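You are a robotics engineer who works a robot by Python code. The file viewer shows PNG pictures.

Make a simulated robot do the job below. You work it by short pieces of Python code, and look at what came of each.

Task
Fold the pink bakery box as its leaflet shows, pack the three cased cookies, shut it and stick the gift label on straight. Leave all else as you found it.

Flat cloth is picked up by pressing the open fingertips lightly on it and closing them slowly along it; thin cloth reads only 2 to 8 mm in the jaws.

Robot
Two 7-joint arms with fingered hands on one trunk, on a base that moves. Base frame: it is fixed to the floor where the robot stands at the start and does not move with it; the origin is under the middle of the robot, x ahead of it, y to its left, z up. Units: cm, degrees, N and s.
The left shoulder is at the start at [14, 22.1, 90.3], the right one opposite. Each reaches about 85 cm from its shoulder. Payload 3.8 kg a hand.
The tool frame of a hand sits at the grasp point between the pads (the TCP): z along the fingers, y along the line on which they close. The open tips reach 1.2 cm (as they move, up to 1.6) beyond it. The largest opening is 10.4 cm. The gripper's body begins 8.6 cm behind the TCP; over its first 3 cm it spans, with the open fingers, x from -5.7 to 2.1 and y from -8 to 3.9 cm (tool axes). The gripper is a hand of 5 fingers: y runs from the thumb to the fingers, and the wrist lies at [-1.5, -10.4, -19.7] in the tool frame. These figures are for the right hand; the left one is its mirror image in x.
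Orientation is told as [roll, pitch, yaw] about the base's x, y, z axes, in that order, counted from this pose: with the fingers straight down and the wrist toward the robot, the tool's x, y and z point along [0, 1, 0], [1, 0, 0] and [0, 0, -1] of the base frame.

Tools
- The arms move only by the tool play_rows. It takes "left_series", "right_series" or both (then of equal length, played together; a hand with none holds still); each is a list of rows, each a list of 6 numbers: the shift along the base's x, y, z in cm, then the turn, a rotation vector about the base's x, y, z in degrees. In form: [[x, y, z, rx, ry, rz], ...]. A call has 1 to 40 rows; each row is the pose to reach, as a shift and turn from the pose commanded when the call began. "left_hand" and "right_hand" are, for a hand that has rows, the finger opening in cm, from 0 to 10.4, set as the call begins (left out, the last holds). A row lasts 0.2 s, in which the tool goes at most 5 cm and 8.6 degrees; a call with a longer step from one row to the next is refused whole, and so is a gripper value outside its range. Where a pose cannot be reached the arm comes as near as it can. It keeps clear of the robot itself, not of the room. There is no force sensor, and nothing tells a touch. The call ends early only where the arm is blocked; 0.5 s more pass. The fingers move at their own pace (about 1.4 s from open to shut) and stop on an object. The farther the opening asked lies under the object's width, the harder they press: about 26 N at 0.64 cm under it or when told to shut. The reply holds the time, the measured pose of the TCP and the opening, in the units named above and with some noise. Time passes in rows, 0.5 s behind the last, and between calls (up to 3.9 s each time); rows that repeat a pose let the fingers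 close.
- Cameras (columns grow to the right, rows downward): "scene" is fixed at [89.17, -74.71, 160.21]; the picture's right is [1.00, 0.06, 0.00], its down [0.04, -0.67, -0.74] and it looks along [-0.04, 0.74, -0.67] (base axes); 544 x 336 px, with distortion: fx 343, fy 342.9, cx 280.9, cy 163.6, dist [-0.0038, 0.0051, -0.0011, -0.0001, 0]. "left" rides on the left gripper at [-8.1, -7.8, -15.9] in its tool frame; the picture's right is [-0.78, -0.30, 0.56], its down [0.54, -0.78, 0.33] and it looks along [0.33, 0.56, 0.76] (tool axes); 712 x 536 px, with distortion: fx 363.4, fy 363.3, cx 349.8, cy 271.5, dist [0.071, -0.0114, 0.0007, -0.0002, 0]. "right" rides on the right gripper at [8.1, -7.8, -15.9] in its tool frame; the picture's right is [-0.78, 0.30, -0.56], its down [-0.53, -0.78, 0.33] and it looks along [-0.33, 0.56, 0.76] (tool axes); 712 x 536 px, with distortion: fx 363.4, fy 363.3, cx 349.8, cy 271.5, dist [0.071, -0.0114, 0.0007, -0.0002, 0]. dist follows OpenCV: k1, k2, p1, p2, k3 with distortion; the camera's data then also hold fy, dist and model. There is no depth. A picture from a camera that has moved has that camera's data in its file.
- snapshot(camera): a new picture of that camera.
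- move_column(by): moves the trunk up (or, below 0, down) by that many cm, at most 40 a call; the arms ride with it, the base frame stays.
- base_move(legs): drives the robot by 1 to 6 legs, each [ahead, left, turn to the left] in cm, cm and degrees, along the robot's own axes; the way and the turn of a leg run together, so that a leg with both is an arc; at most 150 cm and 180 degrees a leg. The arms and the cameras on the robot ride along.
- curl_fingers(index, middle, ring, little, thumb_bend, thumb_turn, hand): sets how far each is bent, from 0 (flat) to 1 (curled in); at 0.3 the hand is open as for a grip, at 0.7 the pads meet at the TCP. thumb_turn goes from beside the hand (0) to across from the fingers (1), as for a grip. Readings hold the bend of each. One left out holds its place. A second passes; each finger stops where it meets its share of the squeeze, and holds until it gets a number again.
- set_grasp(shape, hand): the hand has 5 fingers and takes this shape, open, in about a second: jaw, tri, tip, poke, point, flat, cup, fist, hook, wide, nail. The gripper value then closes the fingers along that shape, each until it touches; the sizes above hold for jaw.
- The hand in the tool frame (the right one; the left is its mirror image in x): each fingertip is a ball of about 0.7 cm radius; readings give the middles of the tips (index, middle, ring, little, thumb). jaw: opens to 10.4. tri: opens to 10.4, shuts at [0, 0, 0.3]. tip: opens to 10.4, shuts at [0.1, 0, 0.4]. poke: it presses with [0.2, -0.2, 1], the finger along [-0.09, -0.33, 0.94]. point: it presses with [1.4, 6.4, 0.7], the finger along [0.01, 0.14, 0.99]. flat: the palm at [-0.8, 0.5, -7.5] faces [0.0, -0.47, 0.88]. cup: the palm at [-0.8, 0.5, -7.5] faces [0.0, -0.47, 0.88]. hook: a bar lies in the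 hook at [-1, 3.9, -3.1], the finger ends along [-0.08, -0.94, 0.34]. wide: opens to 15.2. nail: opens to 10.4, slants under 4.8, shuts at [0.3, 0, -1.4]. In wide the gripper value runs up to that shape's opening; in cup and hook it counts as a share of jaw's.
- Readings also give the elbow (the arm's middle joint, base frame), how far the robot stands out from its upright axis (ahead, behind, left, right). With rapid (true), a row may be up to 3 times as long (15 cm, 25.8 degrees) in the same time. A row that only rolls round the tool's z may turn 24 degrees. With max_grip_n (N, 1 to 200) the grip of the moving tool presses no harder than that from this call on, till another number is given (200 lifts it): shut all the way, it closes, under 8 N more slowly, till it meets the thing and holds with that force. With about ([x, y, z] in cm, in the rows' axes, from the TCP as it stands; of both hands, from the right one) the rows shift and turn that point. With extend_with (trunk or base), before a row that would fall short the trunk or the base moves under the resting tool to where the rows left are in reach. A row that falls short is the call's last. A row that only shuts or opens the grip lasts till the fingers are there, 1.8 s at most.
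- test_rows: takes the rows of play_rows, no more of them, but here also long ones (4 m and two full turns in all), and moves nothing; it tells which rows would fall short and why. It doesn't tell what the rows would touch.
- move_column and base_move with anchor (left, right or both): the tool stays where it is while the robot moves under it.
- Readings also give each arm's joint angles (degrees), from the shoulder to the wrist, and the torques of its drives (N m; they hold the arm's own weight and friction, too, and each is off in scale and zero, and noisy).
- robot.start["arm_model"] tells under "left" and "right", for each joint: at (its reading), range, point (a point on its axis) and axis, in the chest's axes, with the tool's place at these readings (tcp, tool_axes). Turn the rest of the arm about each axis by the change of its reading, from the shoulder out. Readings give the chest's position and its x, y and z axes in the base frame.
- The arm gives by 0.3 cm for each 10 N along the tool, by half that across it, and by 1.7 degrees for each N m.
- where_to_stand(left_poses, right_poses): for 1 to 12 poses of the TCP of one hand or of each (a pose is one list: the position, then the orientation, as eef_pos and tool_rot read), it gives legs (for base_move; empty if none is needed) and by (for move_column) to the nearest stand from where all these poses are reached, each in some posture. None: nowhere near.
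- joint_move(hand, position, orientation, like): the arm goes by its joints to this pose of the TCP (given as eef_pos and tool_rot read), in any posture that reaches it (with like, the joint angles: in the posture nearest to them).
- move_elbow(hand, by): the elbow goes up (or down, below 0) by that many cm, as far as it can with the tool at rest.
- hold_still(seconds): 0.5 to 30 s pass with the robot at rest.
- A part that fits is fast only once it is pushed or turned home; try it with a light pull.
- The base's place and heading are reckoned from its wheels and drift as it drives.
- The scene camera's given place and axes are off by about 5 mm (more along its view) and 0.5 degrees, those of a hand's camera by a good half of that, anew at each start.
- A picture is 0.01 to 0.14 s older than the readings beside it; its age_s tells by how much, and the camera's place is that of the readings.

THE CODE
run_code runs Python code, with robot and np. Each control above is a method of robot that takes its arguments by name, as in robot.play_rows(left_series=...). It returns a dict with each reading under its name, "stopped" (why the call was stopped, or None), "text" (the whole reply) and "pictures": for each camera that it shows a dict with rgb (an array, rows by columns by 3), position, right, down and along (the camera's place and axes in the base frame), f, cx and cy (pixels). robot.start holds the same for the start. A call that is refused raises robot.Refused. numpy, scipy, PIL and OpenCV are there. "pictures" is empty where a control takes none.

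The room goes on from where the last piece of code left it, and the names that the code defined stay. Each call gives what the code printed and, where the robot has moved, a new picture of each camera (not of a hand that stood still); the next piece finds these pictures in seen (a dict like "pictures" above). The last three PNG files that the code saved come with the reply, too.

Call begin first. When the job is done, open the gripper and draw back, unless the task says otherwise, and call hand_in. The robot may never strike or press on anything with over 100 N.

Request:
begin()

```text
The code runs in /workdir/runs/start0.
t: 0.0
left_eef_pos: [46.25, 21.66, 106.22]
left_tool_rot: [0.0, 0.0, 0.1]
left_width: 10.38
left_shape: jaw
left_bend: [0.3, 0.3, 0.3, 0.3, 0.3, 0.97]
left_fingertips: [[-0.64, 5.84, 0.35], [1.07, 5.87, 0.38], [2.82, 6.0, 0.0], [4.3, 5.79, -1.9], [0.1, -5.84, 0.24]]
left_joint angles: [153.8, 56.0, -63.1, 106.9, 97.7, -115.2, 52.6]
left_joint torques: [9.58, -3.86, 4.42, -3.35, -0.54, 0.58, -0.02]
left_elbow: [28.07, 44.8, 102.28]
right_eef_pos: [45.18, -15.71, 105.38]
right_tool_rot: [0.0, 0.0, 0.0]
right_width: 10.36
right_shape: jaw
right_bend: [0.3, 0.3, 0.3, 0.3, 0.3, 0.97]
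right_fingertips: [[0.61, 5.8, 0.28], [-1.09, 5.86, 0.39], [-2.79, 5.9, 0.05], [-4.33, 5.72, -1.97], [0.0, -5.88, 0.19]]
right_joint angles: [153.8, 48.1, -62.9, 109.1, 98.7, -115.2, 62.8]
right_joint torques: [9.04, -2.49, 4.38, -3.72, -0.59, 0.33, 0.03]
right_elbow: [30.38, -42.06, 104.19]
trunk travel left (down, up): [-2.5, 43.1]
robot x, y, heading: [-0.18, 0.19, -0.1]
stands out: [53.8, 31.6, 52.4, 49.6]
chest position: [10.44, 0.01, 92.21]
chest axes: [[0.8861, 0.0, -0.4635], [0.0, 1.0, 0.0], [0.4635, 0.0, 0.8861]]
at 0 s; pictures: scene, right, left
```

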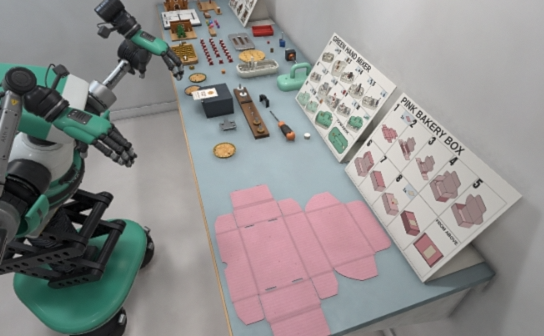

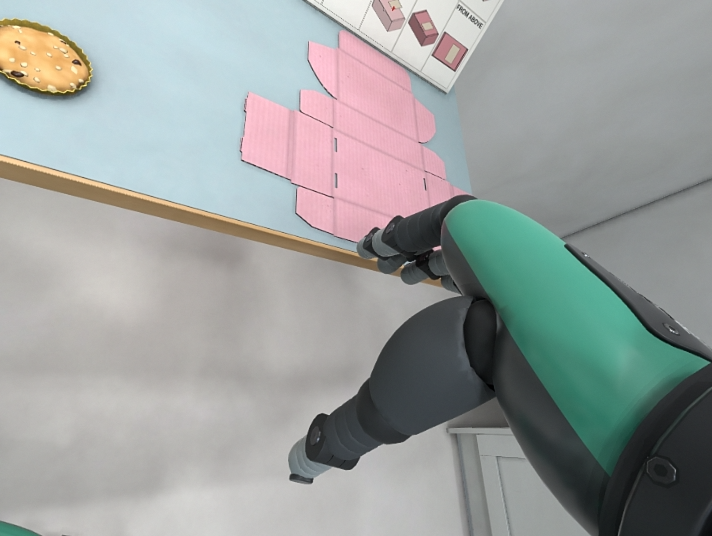

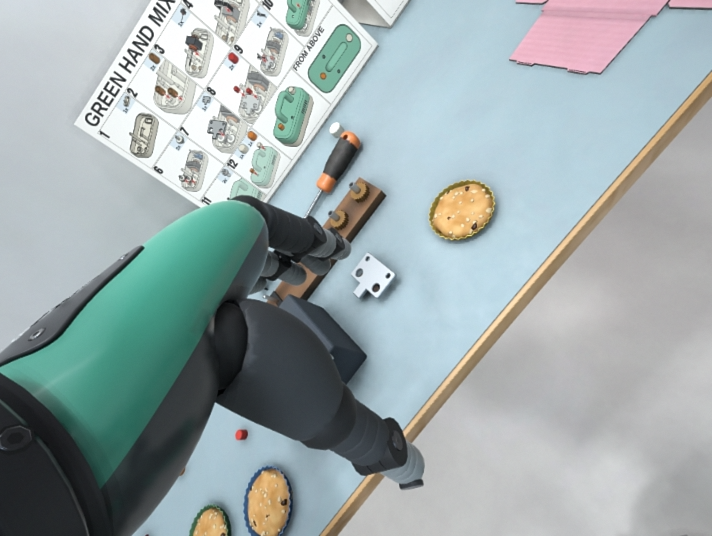

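```python
import cv2, json, os
from PIL import Image
print(os.getcwd())
s=robot.start
for k,v in s.items():
    if k not in('pictures','text'): print(k, v)
for n,p in s['pictures'].items():
    print(n,{k:(v if k!='rgb' else v.shape) for k,v in p.items()})
im=s['pictures']['scene']['rgb']
Image.fromarray(im).resize((544*3,336*3),Image.LANCZOS).save('scene3.png')
Image.fromarray(im[80:290,335:530]).resize((195*6,210*6),Image.LANCZOS).save('leaf.png')
print([m for m in dir(robot) if not m.startswith('_')])
```

```text
/workdir/runs/start0
stopped None
t 0.0
left_eef_pos [46.25, 21.66, 106.22]
left_tool_rot [0.0, 0.0, 0.1]
left_width 10.38
left_shape jaw
left_bend [0.3, 0.3, 0.3, 0.3, 0.3, 0.97]
left_fingertips [[-0.64, 5.84, 0.35], [1.07, 5.87, 0.38], [2.82, 6.0, 0.0], [4.3, 5.79, -1.9], [0.1, -5.84, 0.24]]
left_joint angles [153.8, 56.0, -63.1, 106.9, 97.7, -115.2, 52.6]
left_joint torques [9.58, -3.86, 4.42, -3.35, -0.54, 0.58, -0.02]
left_elbow [28.07, 44.8, 102.28]
right_eef_pos [45.18, -15.71, 105.38]
right_tool_rot [0.0, 0.0, 0.0]
right_width 10.36
right_shape jaw
right_bend [0.3, 0.3, 0.3, 0.3, 0.3, 0.97]
right_fingertips [[0.61, 5.8, 0.28], [-1.09, 5.86, 0.39], [-2.79, 5.9, 0.05], [-4.33, 5.72, -1.97], [0.0, -5.88, 0.19]]
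right_joint angles [153.8, 48.1, -62.9, 109.1, 98.7, -115.2, 62.8]
right_joint torques [9.04, -2.49, 4.38, -3.72, -0.59, 0.33, 0.03]
right_elbow [30.38, -42.06, 104.19]
trunk travel left (down, up) [-2.5, 43.1]
robot x, y, heading [-0.18, 0.19, -0.1]
stands out [53.8, 31.6, 52.4, 49.6]
chest position [10.44, 0.01, 92.21]
chest axes [[0.8861, 0.0, -0.4635], [0.0, 1.0, 0.0], [0.4635, 0.0, 0.8861]]
arm_model {'left': {'at': [153.76, 56.01, -63.12, 106.93, 97.69, -115.17, 52.59], 'range': [[-66.0, 170.0], [-23.0, 147.0], [-147.0, 147.0], [2.0, 144.0], [-164.0, 164.0], [-115.0, 115.0], [-172.0, 172.0]], 'point': [[3.96, 15.21, 0.01], [3.96, 22.11, 0.01], [6.12, 29.37, 4.41], [10.93, 44.85, 17.21], [10.02, 39.22, 26.51], [6.73, 23.2, 41.67], [11.7, 23.2, 39.31]], 'axis': [[0.0, -1.0, 0.0], [-0.8971, 0.0, 0.4418], [-0.247, -0.8291, -0.5015], [0.9658, -0.2527, -0.0578], [0.1474, 0.7185, -0.6797], [-0.3407, -0.6083, -0.7169], [-0.9031, -0.0003, 0.4295]], 'slides': [False, False, False, False, False, False, False], 'tcp': [25.12, 21.7, 29.02], 'tool_axes': [[-0.0007, 1.0, -0.0008], [0.8865, 0.001, 0.4628], [0.4628, -0.0003, -0.8865]]}, 'right': {'at': [153.76, 48.08, -62.89, 109.08, 98.69, -115.17, 62.83], 'range': [[-66.0, 170.0], [-23.0, 147.0], [-147.0, 147.0], [2.0, 144.0], [-164.0, 164.0], [-115.0, 115.0], [-172.0, 172.0]], 'point': [[3.96, -15.21, 0.01], [3.96, -22.11, 0.01], [6.54, -28.63, 5.26], [12.23, -42.08, 19.87], [10.78, -35.14, 28.15], [6.18, -17.18, 40.55], [11.14, -17.18, 38.19]], 'axis': [[0.0, -1.0, 0.0], [0.8971, 0.0, -0.4418], [0.2951, -0.7441, 0.5994], [-0.9484, -0.3045, 0.089], [-0.2063, 0.8052, 0.5559], [0.3815, -0.457, 0.8035], [0.9033, -0.0004, -0.4291]], 'slides': [False, False, False, False, False, False, False], 'tcp': [24.57, -15.68, 27.9], 'tool_axes':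 [[0.0005, 1.0, 0.0002], [0.8863, -0.0006, 0.4631], [0.4631, -0.0001, -0.8863]]}}
scene {'position': array([ 89.17, -74.71, 160.21]), 'right': array([0.9983, 0.0587, 0.    ]), 'down': array([ 0.0396, -0.6732, -0.7384]), 'along': array([-0.0433,  0.7371, -0.6744]), 'f': 343.0, 'cx': 280.9, 'cy': 163.6, 'fy': 342.9, 'dist': array([-0.0038,  0.0051, -0.0011, -0.0001,  0.    ]), 'model': 'radial', 'age_s': 0.077, 'rgb': (336, 544, 3)}
right {'position': array([ 37.42,  -7.58, 121.38]), 'right': array([ 0.2964, -0.7757,  0.5571]), 'down': array([-0.777 , -0.5351, -0.3316]), 'along': array([ 0.5553, -0.3346, -0.7613]), 'f': 363.4, 'cx': 349.8, 'cy': 271.5, 'fy': 363.3, 'dist': array([ 0.071 , -0.0114,  0.0007, -0.0002,  0.    ]), 'model': 'radial', 'age_s': 0.022, 'rgb': (536, 712, 3)}
left {'position': array([ 38.29,  13.53, 122.11]), 'right': array([-0.2948, -0.7765, -0.5569]), 'down': array([-0.7775,  0.5337, -0.3324]), 'along': array([ 0.5554,  0.3351, -0.7611]), 'f': 363.4, 'cx': 349.8, 'cy': 271.5, 'fy': 363.3, 'dist': array([ 0.071 , -0.0114,  0.0007, -0.0002,  0.    ]), 'model': 'radial', 'age_s': 0.046, 'rgb': (536, 712, 3)}
['Refused', 'start']
at 0 s; pictures: scene3.png, leaf.png
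```

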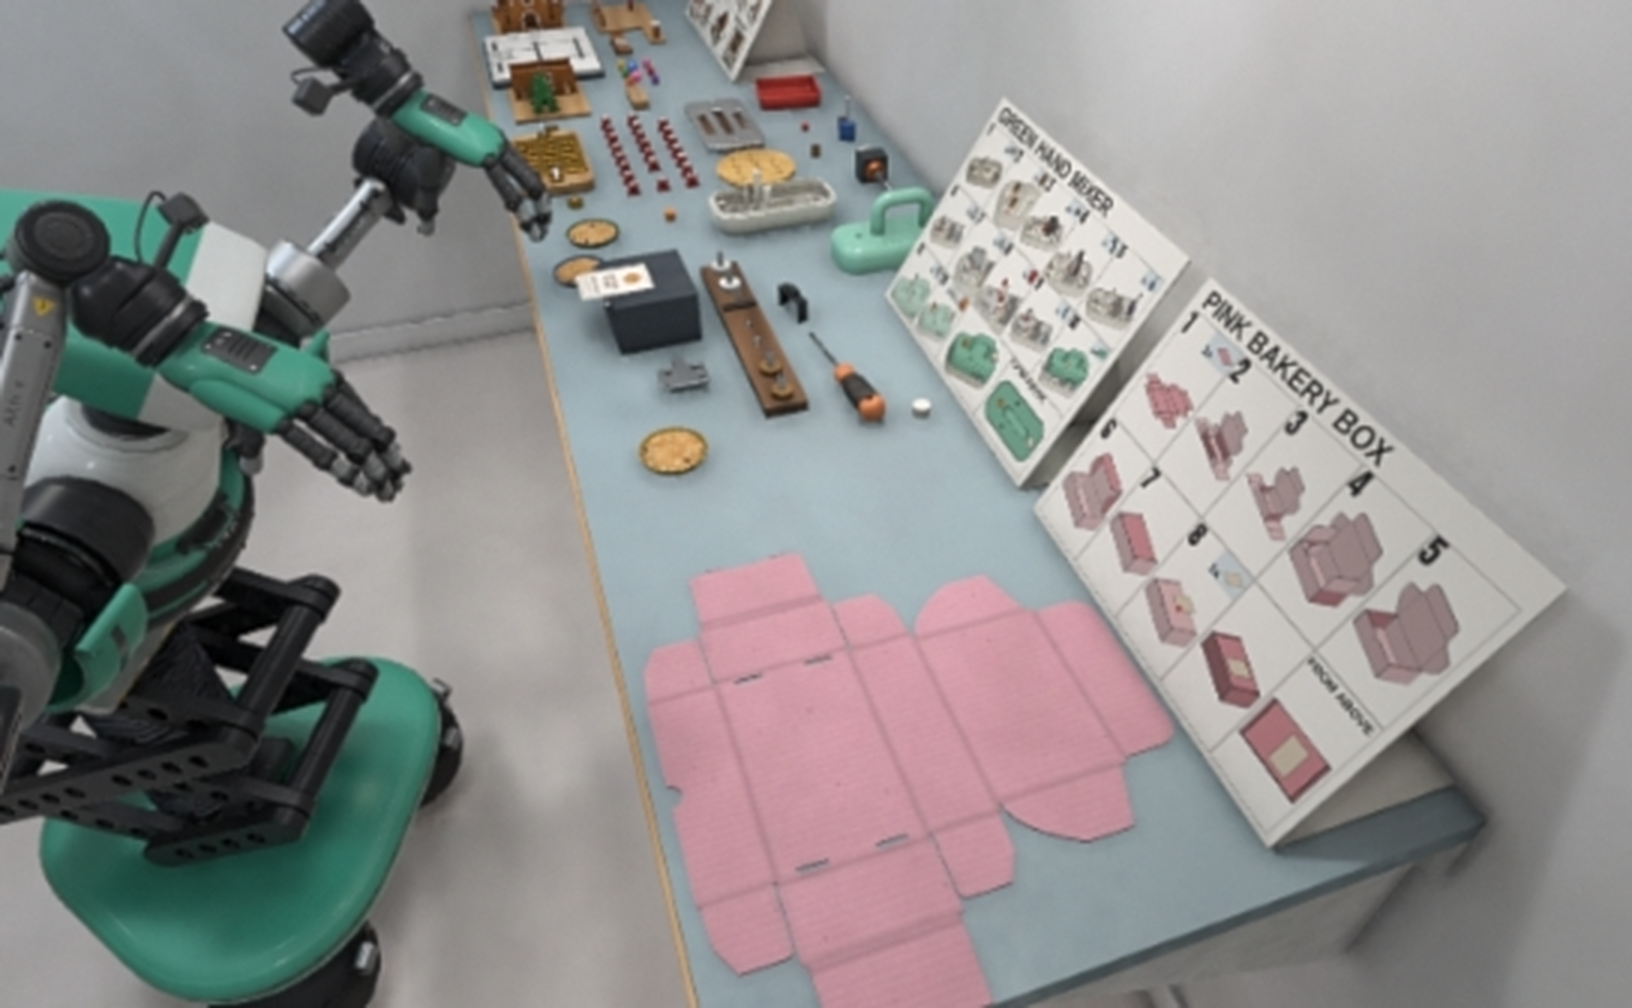

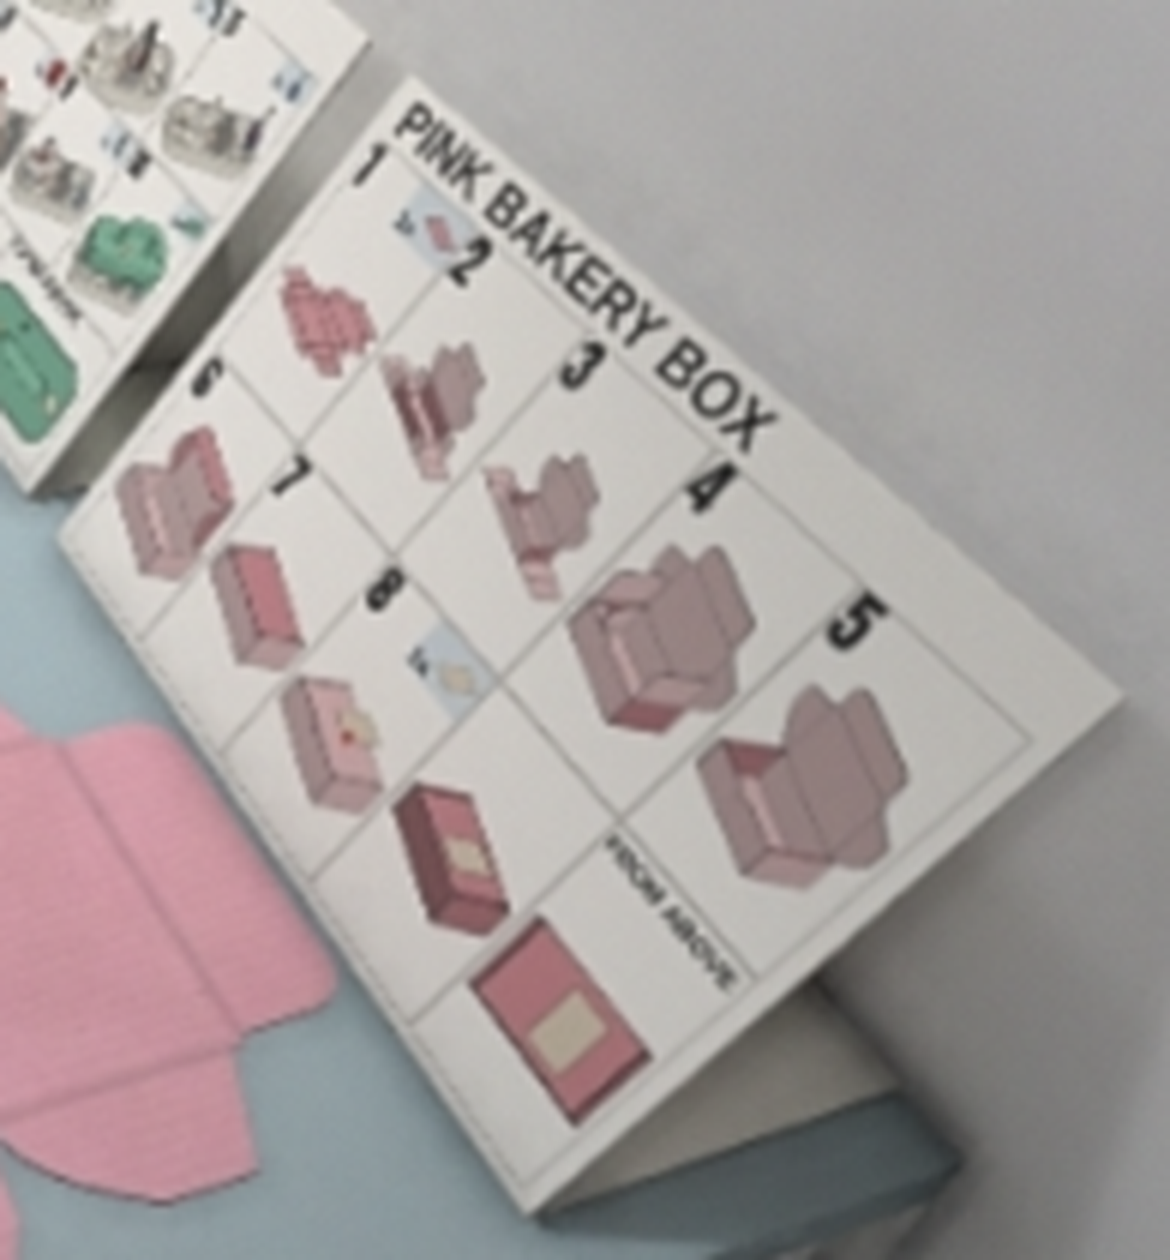

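```python
from scipy.spatial.transform import Rotation as Rot
def K(p): return np.array([[p['f'],0,p['cx']],[0,p.get('fy',p['f']),p['cy']],[0,0,1.]])
def ray(p,uv):
    xy=cv2.undistortPoints(np.array([[uv]],float),K(p),np.array(p['dist'],float))[0,0]
    d=np.array(p['right'])*xy[0]+np.array(p['down'])*xy[1]+np.array(p['along'])
    return np.array(p['position'],float),d/np.linalg.norm(d)
def onz(p,uv,z):
    o,d=ray(p,uv); return o+d*(z-o[2])/d[2]
def onplane(p,uv,p0,n):
    o,d=ray(p,uv); n=np.array(n,float); return o+d*((np.array(p0)-o)@n)/(d@n)
def proj(p,X):
    X=np.atleast_2d(np.array(X,float))
    R=np.array([p['right'],p['down'],p['along']])
    c=(X-np.array(p['position']))@R.T
    uv,_=cv2.projectPoints(c,np.zeros(3),np.zeros(3),K(p),np.array(p['dist'],float))
    return uv[:,0]
def tri(*obs):
    A=np.zeros((3,3));b=np.zeros(3);L=[]
    for p,uv in obs:
        o,d=ray(p,uv);M=np.eye(3)-np.outer(d,d);A+=M;b+=M@o;L.append((o,M))
    X=np.linalg.solve(A,b)
    return X.round(2),[round(float(np.linalg.norm(M@(X-o))),2) for o,M in L]
P0=s['pictures']
print(tri((P0['scene'],(224.3,150.3)),(P0['left'],(462,210))))
print(tri((P0['scene'],(231,192)),(P0['left'],(510,59)),(P0['right'],(240,160))))
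print(tri((P0['scene'],(266.5,184.5)),(P0['left'],(600,73)),(P0['right'],(248,92))))
print(tri((P0['scene'],(231,192)),(P0['left'],(600,73)),(P0['right'],(240,160))))
print(tri((P0['scene'],(266.5,184.5)),(P0['left'],(510,59)),(P0['right'],(248,92))))
```

```text
(array([64.36, 13.97, 84.04]), [0.18, 0.18])
(array([71.84, -2.92, 84.63]), [2.81, 5.89, 3.1])
(array([76.58, -2.95, 83.64]), [4.15, 6.65, 2.98])
(array([69.65, -4.84, 83.5 ]), [0.32, 0.27, 0.04])
(array([80.22, -0.71, 83.33]), [0.14, 0.24, 0.11])
at 0 s; pictures: none, as the robot has not moved
```

```python
def topdown(p,z,x0,x1,y0,y1,sc=10,grid=5,name=None):
    # image: up = +x, left = +y
    H=int((x1-x0)*sc);W=int((y1-y0)*sc)
    xs=x1-(np.arange(H)+.5)/sc; ys=y1-(np.arange(W)+.5)/sc
    X,Y=np.meshgrid(xs,ys,indexing='ij')
    pts=np.stack([X.ravel(),Y.ravel(),np.full(X.size,z)],1)
    uv=fproj(p,pts).reshape(H,W,2).astype(np.float32)
    im=cv2.remap(p['rgb'],uv[...,0],uv[...,1],cv2.INTER_CUBIC)
    im=np.ascontiguousarray(im)
    if grid:
        ov=im.copy()
        for x in np.arange(np.ceil(x0/grid)*grid,x1,grid):
            r=int((x1-x)*sc);cv2.line(ov,(0,r),(W,r),(255,255,0),1);cv2.putText(im,'%g'%x,(2,r-2),0,.45,(0,0,255),1);cv2.putText(ov,'%g'%x,(2,r-2),0,.45,(0,0,255),1)
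        for y in np.arange(np.ceil(y0/grid)*grid,y1,grid):
            c=int((y1-y)*sc);cv2.line(ov,(c,0),(c,H),(255,255,0),1);cv2.putText(im,'%g'%y,(c+2,12),0,.45,(0,0,255),1);cv2.putText(ov,'%g'%y,(c+2,12),0,.45,(0,0,255),1)
        im=cv2.addWeighted(im,.65,ov,.35,0)
    if name: Image.fromarray(im).save(name)
    return im
def fproj(p,X):
    R=np.array([p['right'],p['down'],p['along']])
    c=(X-np.array(p['position']))@R.T
    z=c[:,2]; bad=z<0.5; z=np.where(bad,1,z)
    x=c[:,0]/z;y=c[:,1]/z
    k1,k2,p1,p2,k3=p['dist'];r2=x*x+y*y
    bad|=r2>3
    f=1+k1*r2+k2*r2*r2+k3*r2**3
    xd=x*f+2*p1*x*y+p2*(r2+2*x*x);yd=y*f+p1*(r2+2*y*y)+2*p2*x*y
    uv=np.stack([p['f']*xd+p['cx'],p.get('fy',p['f'])*yd+p['cy']],1)
    uv[bad]=-1000
    return uv
topdown(P0['scene'],83.3,55,135,-65,65,10,name='td.png');
```

```text
at 0 s; pictures: td.png
```

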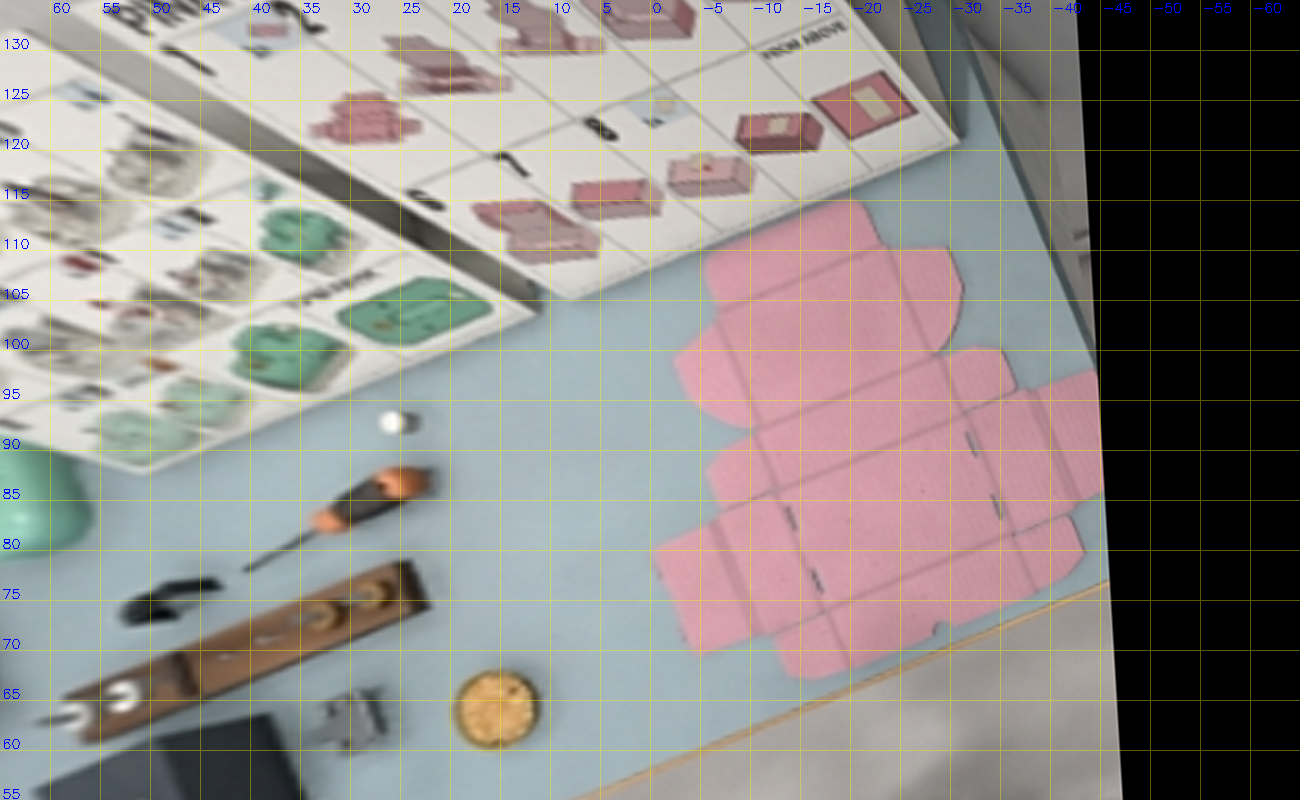

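```python
def show(r,keys=('t','stopped','left_eef_pos','left_tool_rot','left_width','right_eef_pos','right_tool_rot','right_width')):
    print({k:r.get(k) for k in keys})
r=robot.move_column(by=25)
print(r['text'])
```

```text
t: 3.8
left_eef_pos: [46.35, 21.75, 131.07]
left_tool_rot: [-0.1, 0.3, 0.1]
left_width: 10.38
left_shape: jaw
left_bend: [0.3, 0.3, 0.3, 0.3, 0.3, 0.97]
left_fingertips: [[-0.64, 5.84, 0.35], [1.07, 5.87, 0.38], [2.82, 6.0, 0.0], [4.3, 5.79, -1.9], [0.1, -5.84, 0.24]]
left_joint angles: [107.0, 46.4, -48.3, 98.9, 75.5, -114.6, 43.2]
left_joint torques: [14.28, -1.44, 5.51, -1.43, -0.37, 0.6, -0.01]
left_elbow: [24.5, 41.88, 126.23]
right_eef_pos: [45.32, -15.61, 130.45]
right_tool_rot: [0.0, -0.1, 0.1]
right_width: 10.36
right_shape: jaw
right_bend: [0.3, 0.3, 0.3, 0.3, 0.3, 0.97]
right_fingertips: [[0.61, 5.8, 0.28], [-1.09, 5.86, 0.39], [-2.79, 5.9, 0.05], [-4.33, 5.72, -1.97], [0.0, -5.88, 0.19]]
right_joint angles: [109.0, 40.5, -51.9, 102.1, 76.1, -114.7, 52.6]
right_joint torques: [13.32, -1.56, 5.76, -1.46, -0.46, 0.4, 0.0]
right_elbow: [26.17, -39.23, 127.41]
trunk travel left (down, up): [-27.5, 18.1]
robot x, y, heading: [-0.16, 0.19, -0.1]
stands out: [54.0, 31.6, 49.7, 47.2]
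chest position: [-0.3, 0.11, 120.07]
chest axes: [[0.9959, 0.0, -0.0908], [0.0, 1.0, 0.0001], [0.0908, -0.0001, 0.9959]]
at 4 s; pictures: scene, right, left
```

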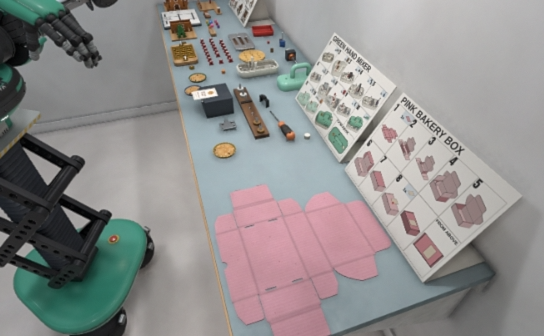

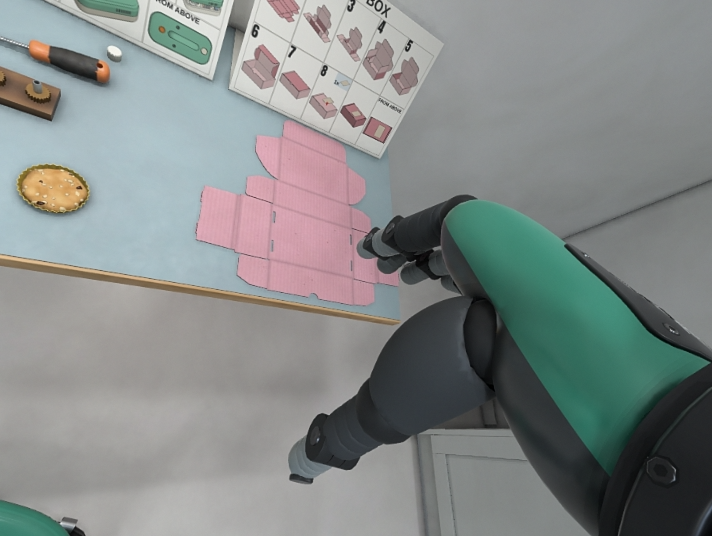

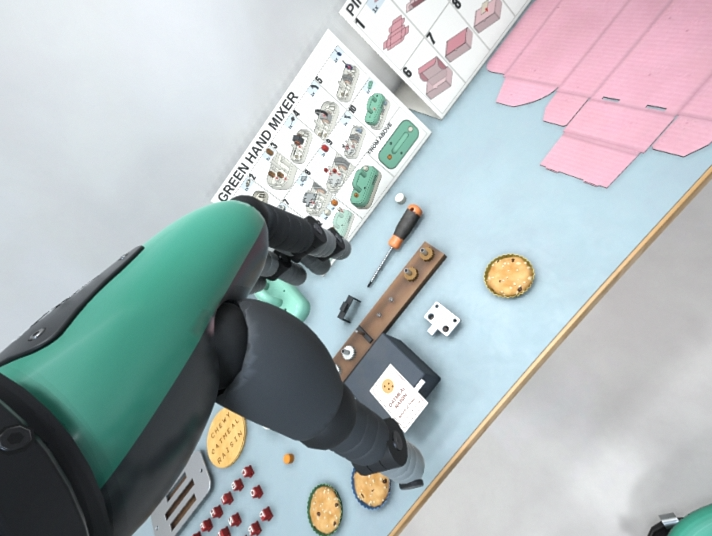

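```python
P1=seen
topdown(P1['right'],0,-100,200,-250,50,3,grid=25,name='td.png');
print(tri((P0['right'],(448,428)),(P1['right'],(418,432))))
print(onz(P1['right'],(400,322),83.3), onz(P1['right'],(0,258),83.3), onz(P1['right'],(388,160),83.3))
print(onz(P1['right'],(70,522),10),onz(P1['left'],(660,520),10))
print(onz(P1['scene'],(148,250),8),onz(P1['scene'],(120,322),8),onz(P1['scene'],(148,232),15))
```

```text
(array([  99.4 , -165.84,  -33.65]), [0.92, 0.92])
[ 79.49579464 -51.75569008  83.3       ] [53.05087123 12.35419624 83.3       ] [123.58439859 -33.79359396  83.3       ]
[ 21.23795329 -18.93539884  10.        ] [20.27274176 18.74708113 10.        ]
[14.81853912 21.54476518  8.        ] [ 15.19619825 -15.15040461   8.        ] [14.52813116 27.71462334 15.        ]
at 4 s; pictures: td.png
```

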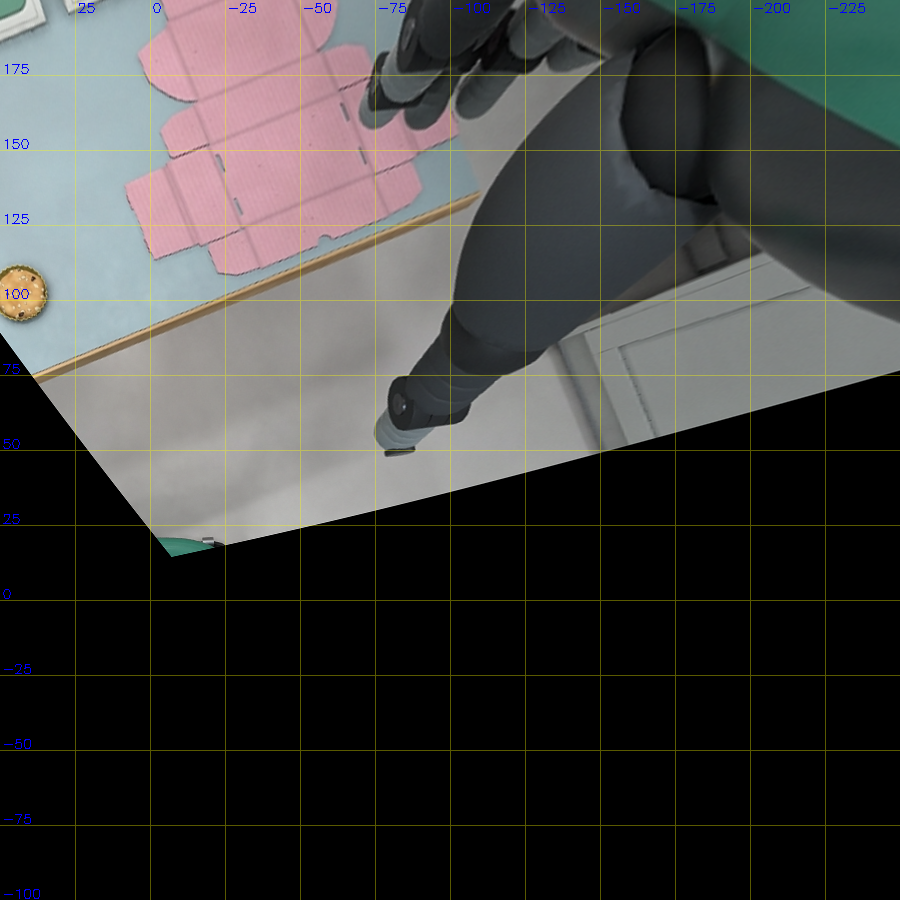

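```python
r=robot.base_move(legs=[[0,0,21.8],[0,-53,0],[18,0,0]])
print(r['text'])
```

```text
t: 10.3
left_eef_pos: [71.23, -5.61, 131.2]
left_tool_rot: [-0.1, 0.2, 21.1]
left_width: 10.38
left_shape: jaw
left_bend: [0.3, 0.3, 0.3, 0.3, 0.3, 0.97]
left_fingertips: [[-0.64, 5.84, 0.35], [1.07, 5.87, 0.38], [2.82, 6.0, 0.0], [4.3, 5.79, -1.9], [0.1, -5.84, 0.24]]
left_joint angles: [107.2, 46.4, -48.3, 99.0, 75.5, -114.7, 43.3]
left_joint torques: [13.76, -1.21, 5.5, -1.52, -0.41, 0.61, -0.06]
left_elbow: [43.66, 5.14, 126.46]
right_eef_pos: [83.82, -40.85, 130.44]
right_tool_rot: [0.0, -0.1, 21.2]
right_width: 10.36
right_shape: jaw
right_bend: [0.3, 0.3, 0.3, 0.3, 0.3, 0.97]
right_fingertips: [[0.61, 5.8, 0.28], [-1.09, 5.86, 0.39], [-2.79, 5.9, 0.05], [-4.33, 5.72, -1.97], [0.0, -5.88, 0.19]]
right_joint angles: [109.1, 40.5, -51.9, 101.8, 76.2, -114.8, 52.4]
right_joint torques: [12.86, -0.84, 5.59, -1.59, -0.5, 0.42, -0.02]
right_elbow: [74.71, -69.86, 127.3]
trunk travel left (down, up): [-27.3, 18.4]
robot x, y, heading: [35.63, -42.63, 21.2]
stands out: [53.9, 36.8, 49.7, 47.2]
chest position: [35.45, -42.65, 120.1]
chest axes: [[0.9289, 0.3591, -0.0909], [-0.3606, 0.9327, -0.0001], [0.0847, 0.0328, 0.9959]]
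at 10 s; pictures: scene, right, left
```

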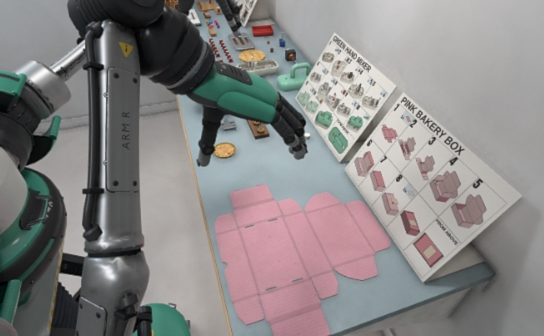

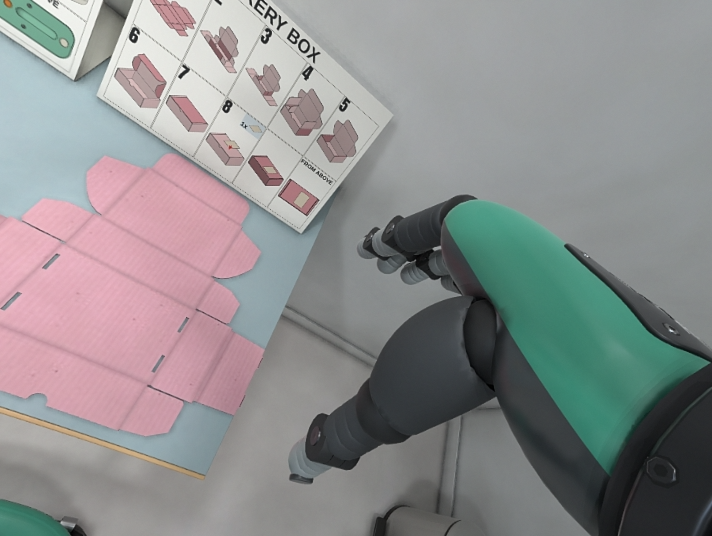

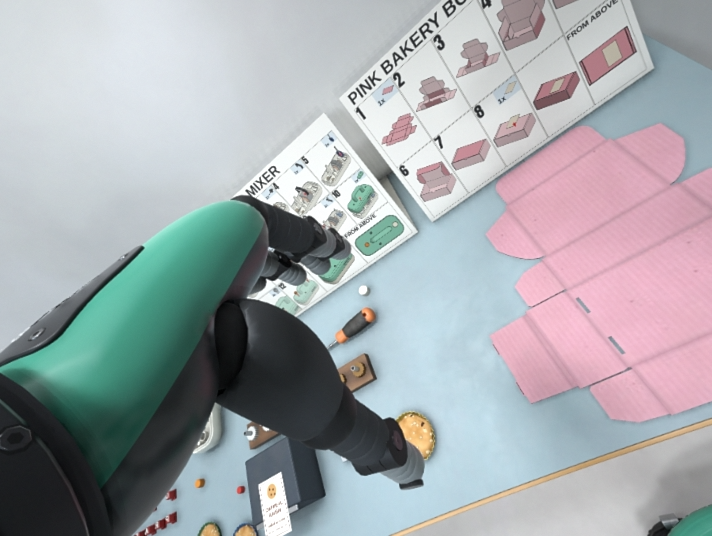

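```python
P2=seen
a=topdown(P2['right'],83.4,60,120,-60,10,12,grid=5,name='tdr.png');
b=topdown(P2['left'],83.4,60,120,-60,10,12,grid=5,name='tdl.png');
c=topdown(P2['scene'],83.4,60,120,-60,10,12,grid=5,name='tds.png');
print(tri((P2['right'],(52,261)),(P2['left'],(583,305))))
print(tri((P2['right'],(11,300)),(P2['left'],(617,345))))
print(tri((P2['right'],(98,97)),(P2['left'],(432,221))))
print(tri((P2['right'],(301,233)),(P2['left'],(653,68))))
```

```text
(array([ 84.4 , -15.55,  84.21]), [0.26, 0.26])
(array([ 78.2 , -18.03,  84.71]), [0.29, 0.29])
(array([106.1 ,   5.85,  83.87]), [0.09, 0.09])
(array([120.54, -32.06,  85.1 ]), [0.23, 0.23])
at 10 s; pictures: tdr.png, tdl.png, tds.png
```

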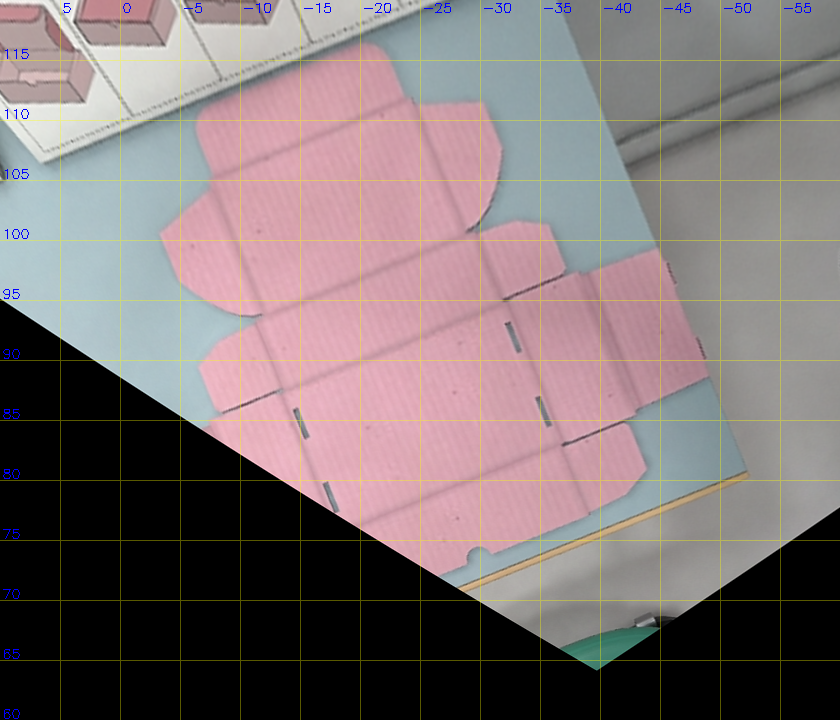

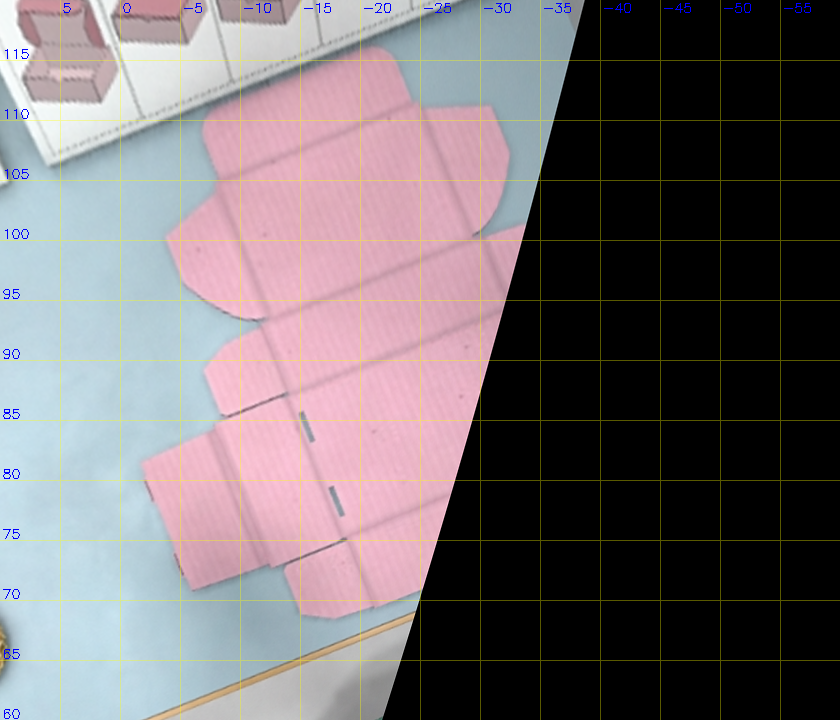

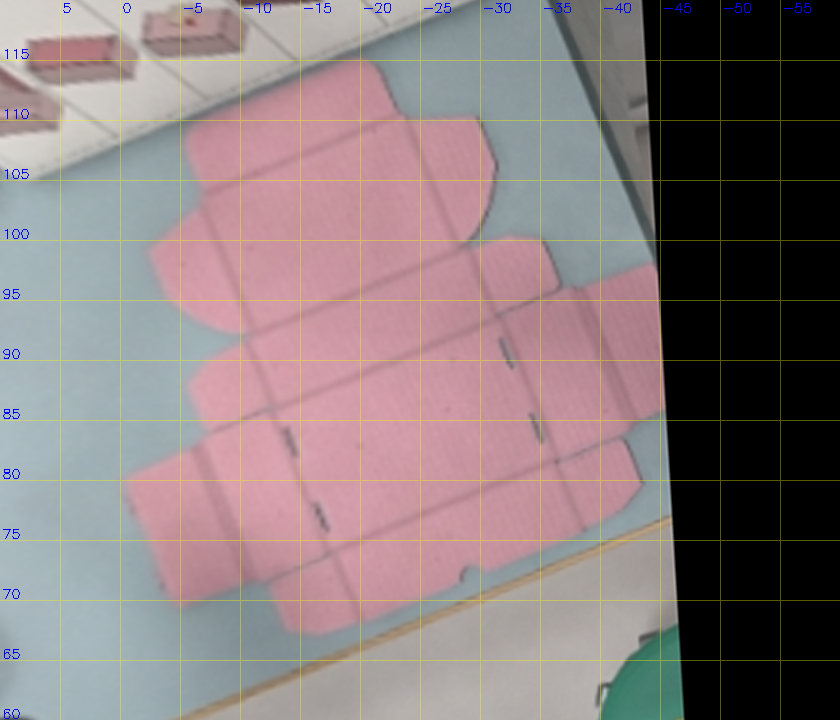

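```python
TH=20.5; OW=np.array([85.3,-24.4,0.])
RW=Rot.from_euler('z',TH,degrees=True).as_matrix()
R0=np.array([[0,1,0],[1,0,0],[0,0,-1.]]).T
def w2b(p): return OW+np.array(p,float)@RW.T
def b2w(p): return (np.array(p,float)-OW)@RW
def rpy2R(rpy): return Rot.from_euler('xyz',rpy,degrees=True).as_matrix()@R0
def R2rpy(R): return Rot.from_matrix(R@R0.T).as_euler('xyz',degrees=True)
def rot(ax,deg):
    if isinstance(ax,str): ax={'x':[1,0,0],'y':[0,1,0],'z':[0,0,1]}[ax]
    ax=np.array(ax,float);return Rot.from_rotvec(ax/np.linalg.norm(ax)*np.radians(deg)).as_matrix()
LAST={'r':r}
cmd={}
def meas(h,r=None):
    r=r or LAST['r']
    return b2w(r[h+'_eef_pos']), RW.T@rpy2R(r[h+'_tool_rot'])
def sync(h=None):
    for k in ([h] if h else ['left','right']): cmd[k]=meas(k)
sync()
def camW(p):
    q=dict(p); q['position']=b2w(p['position'])
    for k in('right','down','along'): q[k]=np.array(p[k])@RW
    return q
def st(hs=('left','right')):
    r=LAST['r']
    for h in hs:
        p,R=meas(h);pc,Rc=cmd[h]
        print(h,'p',p.round(2),'rpy',R2rpy(R).round(1),'w',r[h+'_width'],'| dev',(p-pc).round(2),np.degrees(Rot.from_matrix(R@Rc.T).as_rotvec()).round(1),'q',np.round(r[h+'_joint angles']).astype(int))
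    print('t',r['t'],'stopped',r['stopped'])
def interp(a,b,n):
    (p0,Ra),(p1,Rb)=a,b
    rv=Rot.from_matrix(Rb@Ra.T).as_rotvec()
    return [(p0+(p1-p0)*k/n, Rot.from_rotvec(rv*k/n).as_matrix()@Ra) for k in range(1,n+1)]
def nsteps(a,b,v,w):
    d=np.linalg.norm(b[0]-a[0]);ang=np.degrees(Rot.from_matrix(b[1]@a[1].T).magnitude())
    return max(1,int(np.ceil(max(d/v,ang/w)-1e-6)))
def torows(h,poses):
    p0,Ra=cmd[h]
    return [list(map(float,np.r_[RW@(p-p0),RW@np.degrees(Rot.from_matrix(R@Ra.T).as_rotvec())])) for p,R in poses]
def fixwp(cur,wp):
    if wp is None: return cur
    if isinstance(wp,tuple) and len(wp)==2:
        p,R=wp
    else: p,R=wp,None
    p=cur[0] if p is None else np.array(p,float)
    R=cur[1] if R is None else np.array(R,float)
    return (p,R)
def plan(L,Rr,v,w):
    hs={h:W for h,W in(('left',L),('right',Rr)) if W is not None}
    n=max(len(W) for W in hs.values())
    cur={h:cmd[h] for h in hs};out={h:[] for h in hs}
    for i in range(n):
        nx={h:fixwp(cur[h],hs[h][i] if i<len(hs[h]) else None) for h in hs}
        k=max(nsteps(cur[h],nx[h],v,w) for h in hs)
        for h in hs: out[h]+=interp(cur[h],nx[h],k);cur[h]=nx[h]
    return out
def go(L=None,R=None,v=3.5,w=7,lg=None,rg=None,quiet=False,**kw):
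    out=plan(L,R,v,w)
    n=len(next(iter(out.values())))
    i=0
    while i<n:
        a={}
        for h in out: a[h+'_series']=torows(h,out[h][i:i+40])
        if i==0:
            if lg is not None:a['left_hand']=lg
            if rg is not None:a['right_hand']=rg
        r=robot.play_rows(**a,**kw);LAST['r']=r
        for h in out: cmd[h]=out[h][min(i+40,n)-1]
        if r['stopped']:
            print('STOPPED',r['stopped']);
            for h in out: sync(h)
            break
        i+=40
    if not quiet: st(tuple(out))
    return r
def test(L=None,R=None,v=3.5,w=7):
    out=plan(L,R,v,w)
    a={}
    for h in out:
        ps=out[h]
        if len(ps)>40:
            idx=np.unique(np.linspace(0,len(ps)-1,40).round().astype(int));ps=[ps[i] for i in idx]
        a[h+'_series']=torows(h,ps)
    r=robot.test_rows(**a);print(r['text']);return r
def do(name,**kw):
    r=getattr(robot,name)(**kw);LAST['r']=r
    if r.get('stopped'):print('STOPPED',r['stopped'])
    return r
def snap(c):
    r=robot.snapshot(camera=c);return camW(r['pictures'][c])
CAMP={'left':np.array([-8.1,-7.8,-15.9]),'right':np.array([8.1,-7.8,-15.9])}
CAMA={'left':np.array([.33,.56,.76]),'right':np.array([-.33,.56,.76])}
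st()
print(b2w([106.1,5.85,83.87]),b2w([120.54,-32.06,85.1]))
print(tri((camW(P2['right']),(393,114)),(camW(P2['scene']),(522,197))))
print(tri((camW(P2['left']),(339,98)),(camW(P2['scene']),(402,93))))
```

```text
left p [ -6.6   22.53 131.2 ] rpy [-0.1  0.2  0.6] w 10.38 | dev [0. 0. 0.] [0. 0. 0.] q [ 107   46  -48   99   76 -115   43]
right p [ -7.15 -14.89 130.44] rpy [ 0.  -0.1  0.7] w 10.36 | dev [0. 0. 0.] [0. 0. 0.] q [ 109   40  -52  102   76 -115   52]
t 10.3 stopped None
[30.07655482 21.05002019 83.87      ] [ 30.32573941 -19.51621709  85.1       ]
(array([ 44.96, -19.01, 109.97]), [0.26, 0.26])
(array([ 42.65,  21.3 , 110.57]), [0.02, 0.02])
at 10 s; pictures: none, as the robot has not moved
```

```python
CR={'right':np.array([[-0.78,0.30,-0.56],[-0.53,-0.78,0.33],[-0.33,0.56,0.76]]),'left':np.array([[-0.78,-0.30,0.56],[0.54,-0.78,0.33],[0.33,0.56,0.76]])}
def vcam(h,p,R):
    c=dict(P0[h]);c['position']=p+R@CAMP[h]
    c['right'],c['down'],c['along']=[R@CR[h][i] for i in range(3)]
    return c
LF=np.array([[30.1,21,84],[30.3,-19.5,84],[44,-19,110],[43,21.3,110]])
R=rpy2R([0,-10,5]);p=np.array([10,-3,117])-R@CAMP['right']
print(p,proj(vcam('right',p,R),LF).round())
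test(R=[(p,R)])
```

```text
[ 21.10873112 -10.15905264 102.69601251] [[ -89.  108.]
 [ 332.  376.]
 [ 541.  161.]
 [  88. -346.]]
every row is in reach
right fingertips at the last pose, as now bent (base frame): [[113.3, -23.6, 103.4], [114.2, -25.1, 103.4], [114.9, -26.6, 103.7], [115.0, -28.2, 105.6], [103.2, -29.1, 101.5]]
at 10 s; pictures: scene
```

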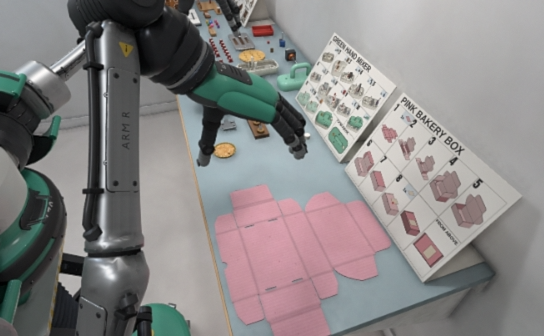

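```python
R=rpy2R([0,-25,12]);p=np.array([10,-3,114])-R@CAMP['right']
print(p,proj(vcam('right',p,R),LF).round())
test(R=[(p,R)])
go(R=[(p,R)])
```

```text
[ 25.17159675  -8.05613638 102.88612863] [[-122.  196.]
 [ 322.  495.]
 [ 525.  245.]
 [ 143. -124.]]
every row is in reach
right fingertips at the last pose, as now bent (base frame): [[115.7, -19.8, 105.1], [116.7, -21.2, 105.0], [117.5, -22.7, 105.4], [117.5, -24.5, 107.0], [107.0, -26.1, 100.2]]
right p [ 24.89  -8.29 102.82] rpy [  0.  -24.8  12.1] w 10.38 | dev [-0.28 -0.24 -0.07] [-0.   0.2  0.1] q [ 84  21 -74  56  42 -39  37]
t 14.1 stopped None
at 14 s; pictures: scene, right
```

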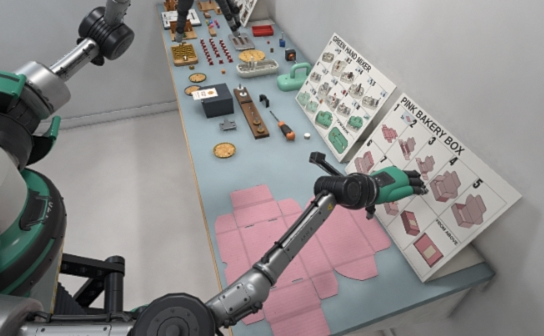

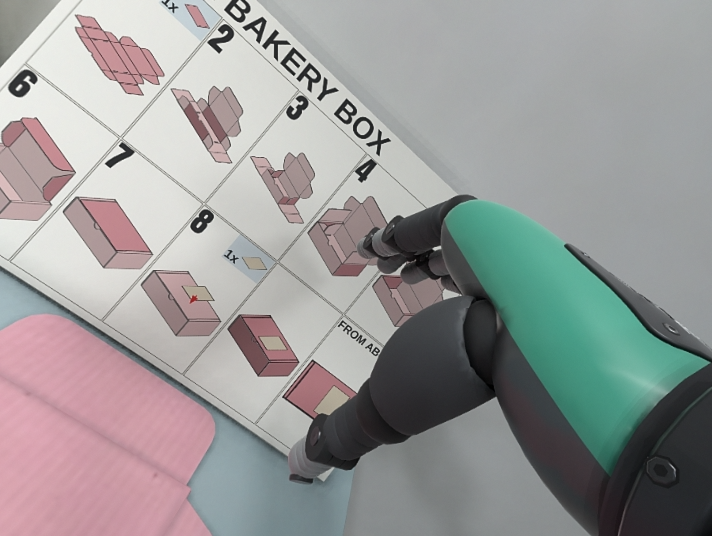

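```python
LP1=camW(seen['right'])
go(R=[cmd['right'][0]+[1,-17,0]])
LP2=snap('right')
def planeview(p,o,ex,ey,w,h,sc):
    U,V=np.meshgrid((np.arange(int(w*sc))+.5)/sc,(np.arange(int(h*sc))+.5)/sc)
    pts=np.array(o)+U.reshape(-1,1)*np.array(ex)+V.reshape(-1,1)*np.array(ey)
    uv=fproj(p,pts).reshape(U.shape+(2,)).astype(np.float32)
    return cv2.remap(p['rgb'],uv[...,0],uv[...,1],cv2.INTER_CUBIC)
dn=np.array([-13.5,0,-26.]);dn/=np.linalg.norm(dn)
Image.fromarray(planeview(LP1,[43.5,22,110],[0,-1,0],dn,42,30,36)).save('l1.png')
Image.fromarray(planeview(LP2,[43.5,22,110],[0,-1,0],dn,42,30,36)).save('l2.png')
```

```text
right p [ 25.95 -25.23 102.94] rpy [ -0.1 -24.7  12. ] w 10.38 | dev [-0.22 -0.17  0.05] [-0.2  0.3 -0. ] q [ 82  34 -68  50  69 -32   4]
t 16.1 stopped None
at 16 s; pictures: scene, right, l1.png, l2.png
```

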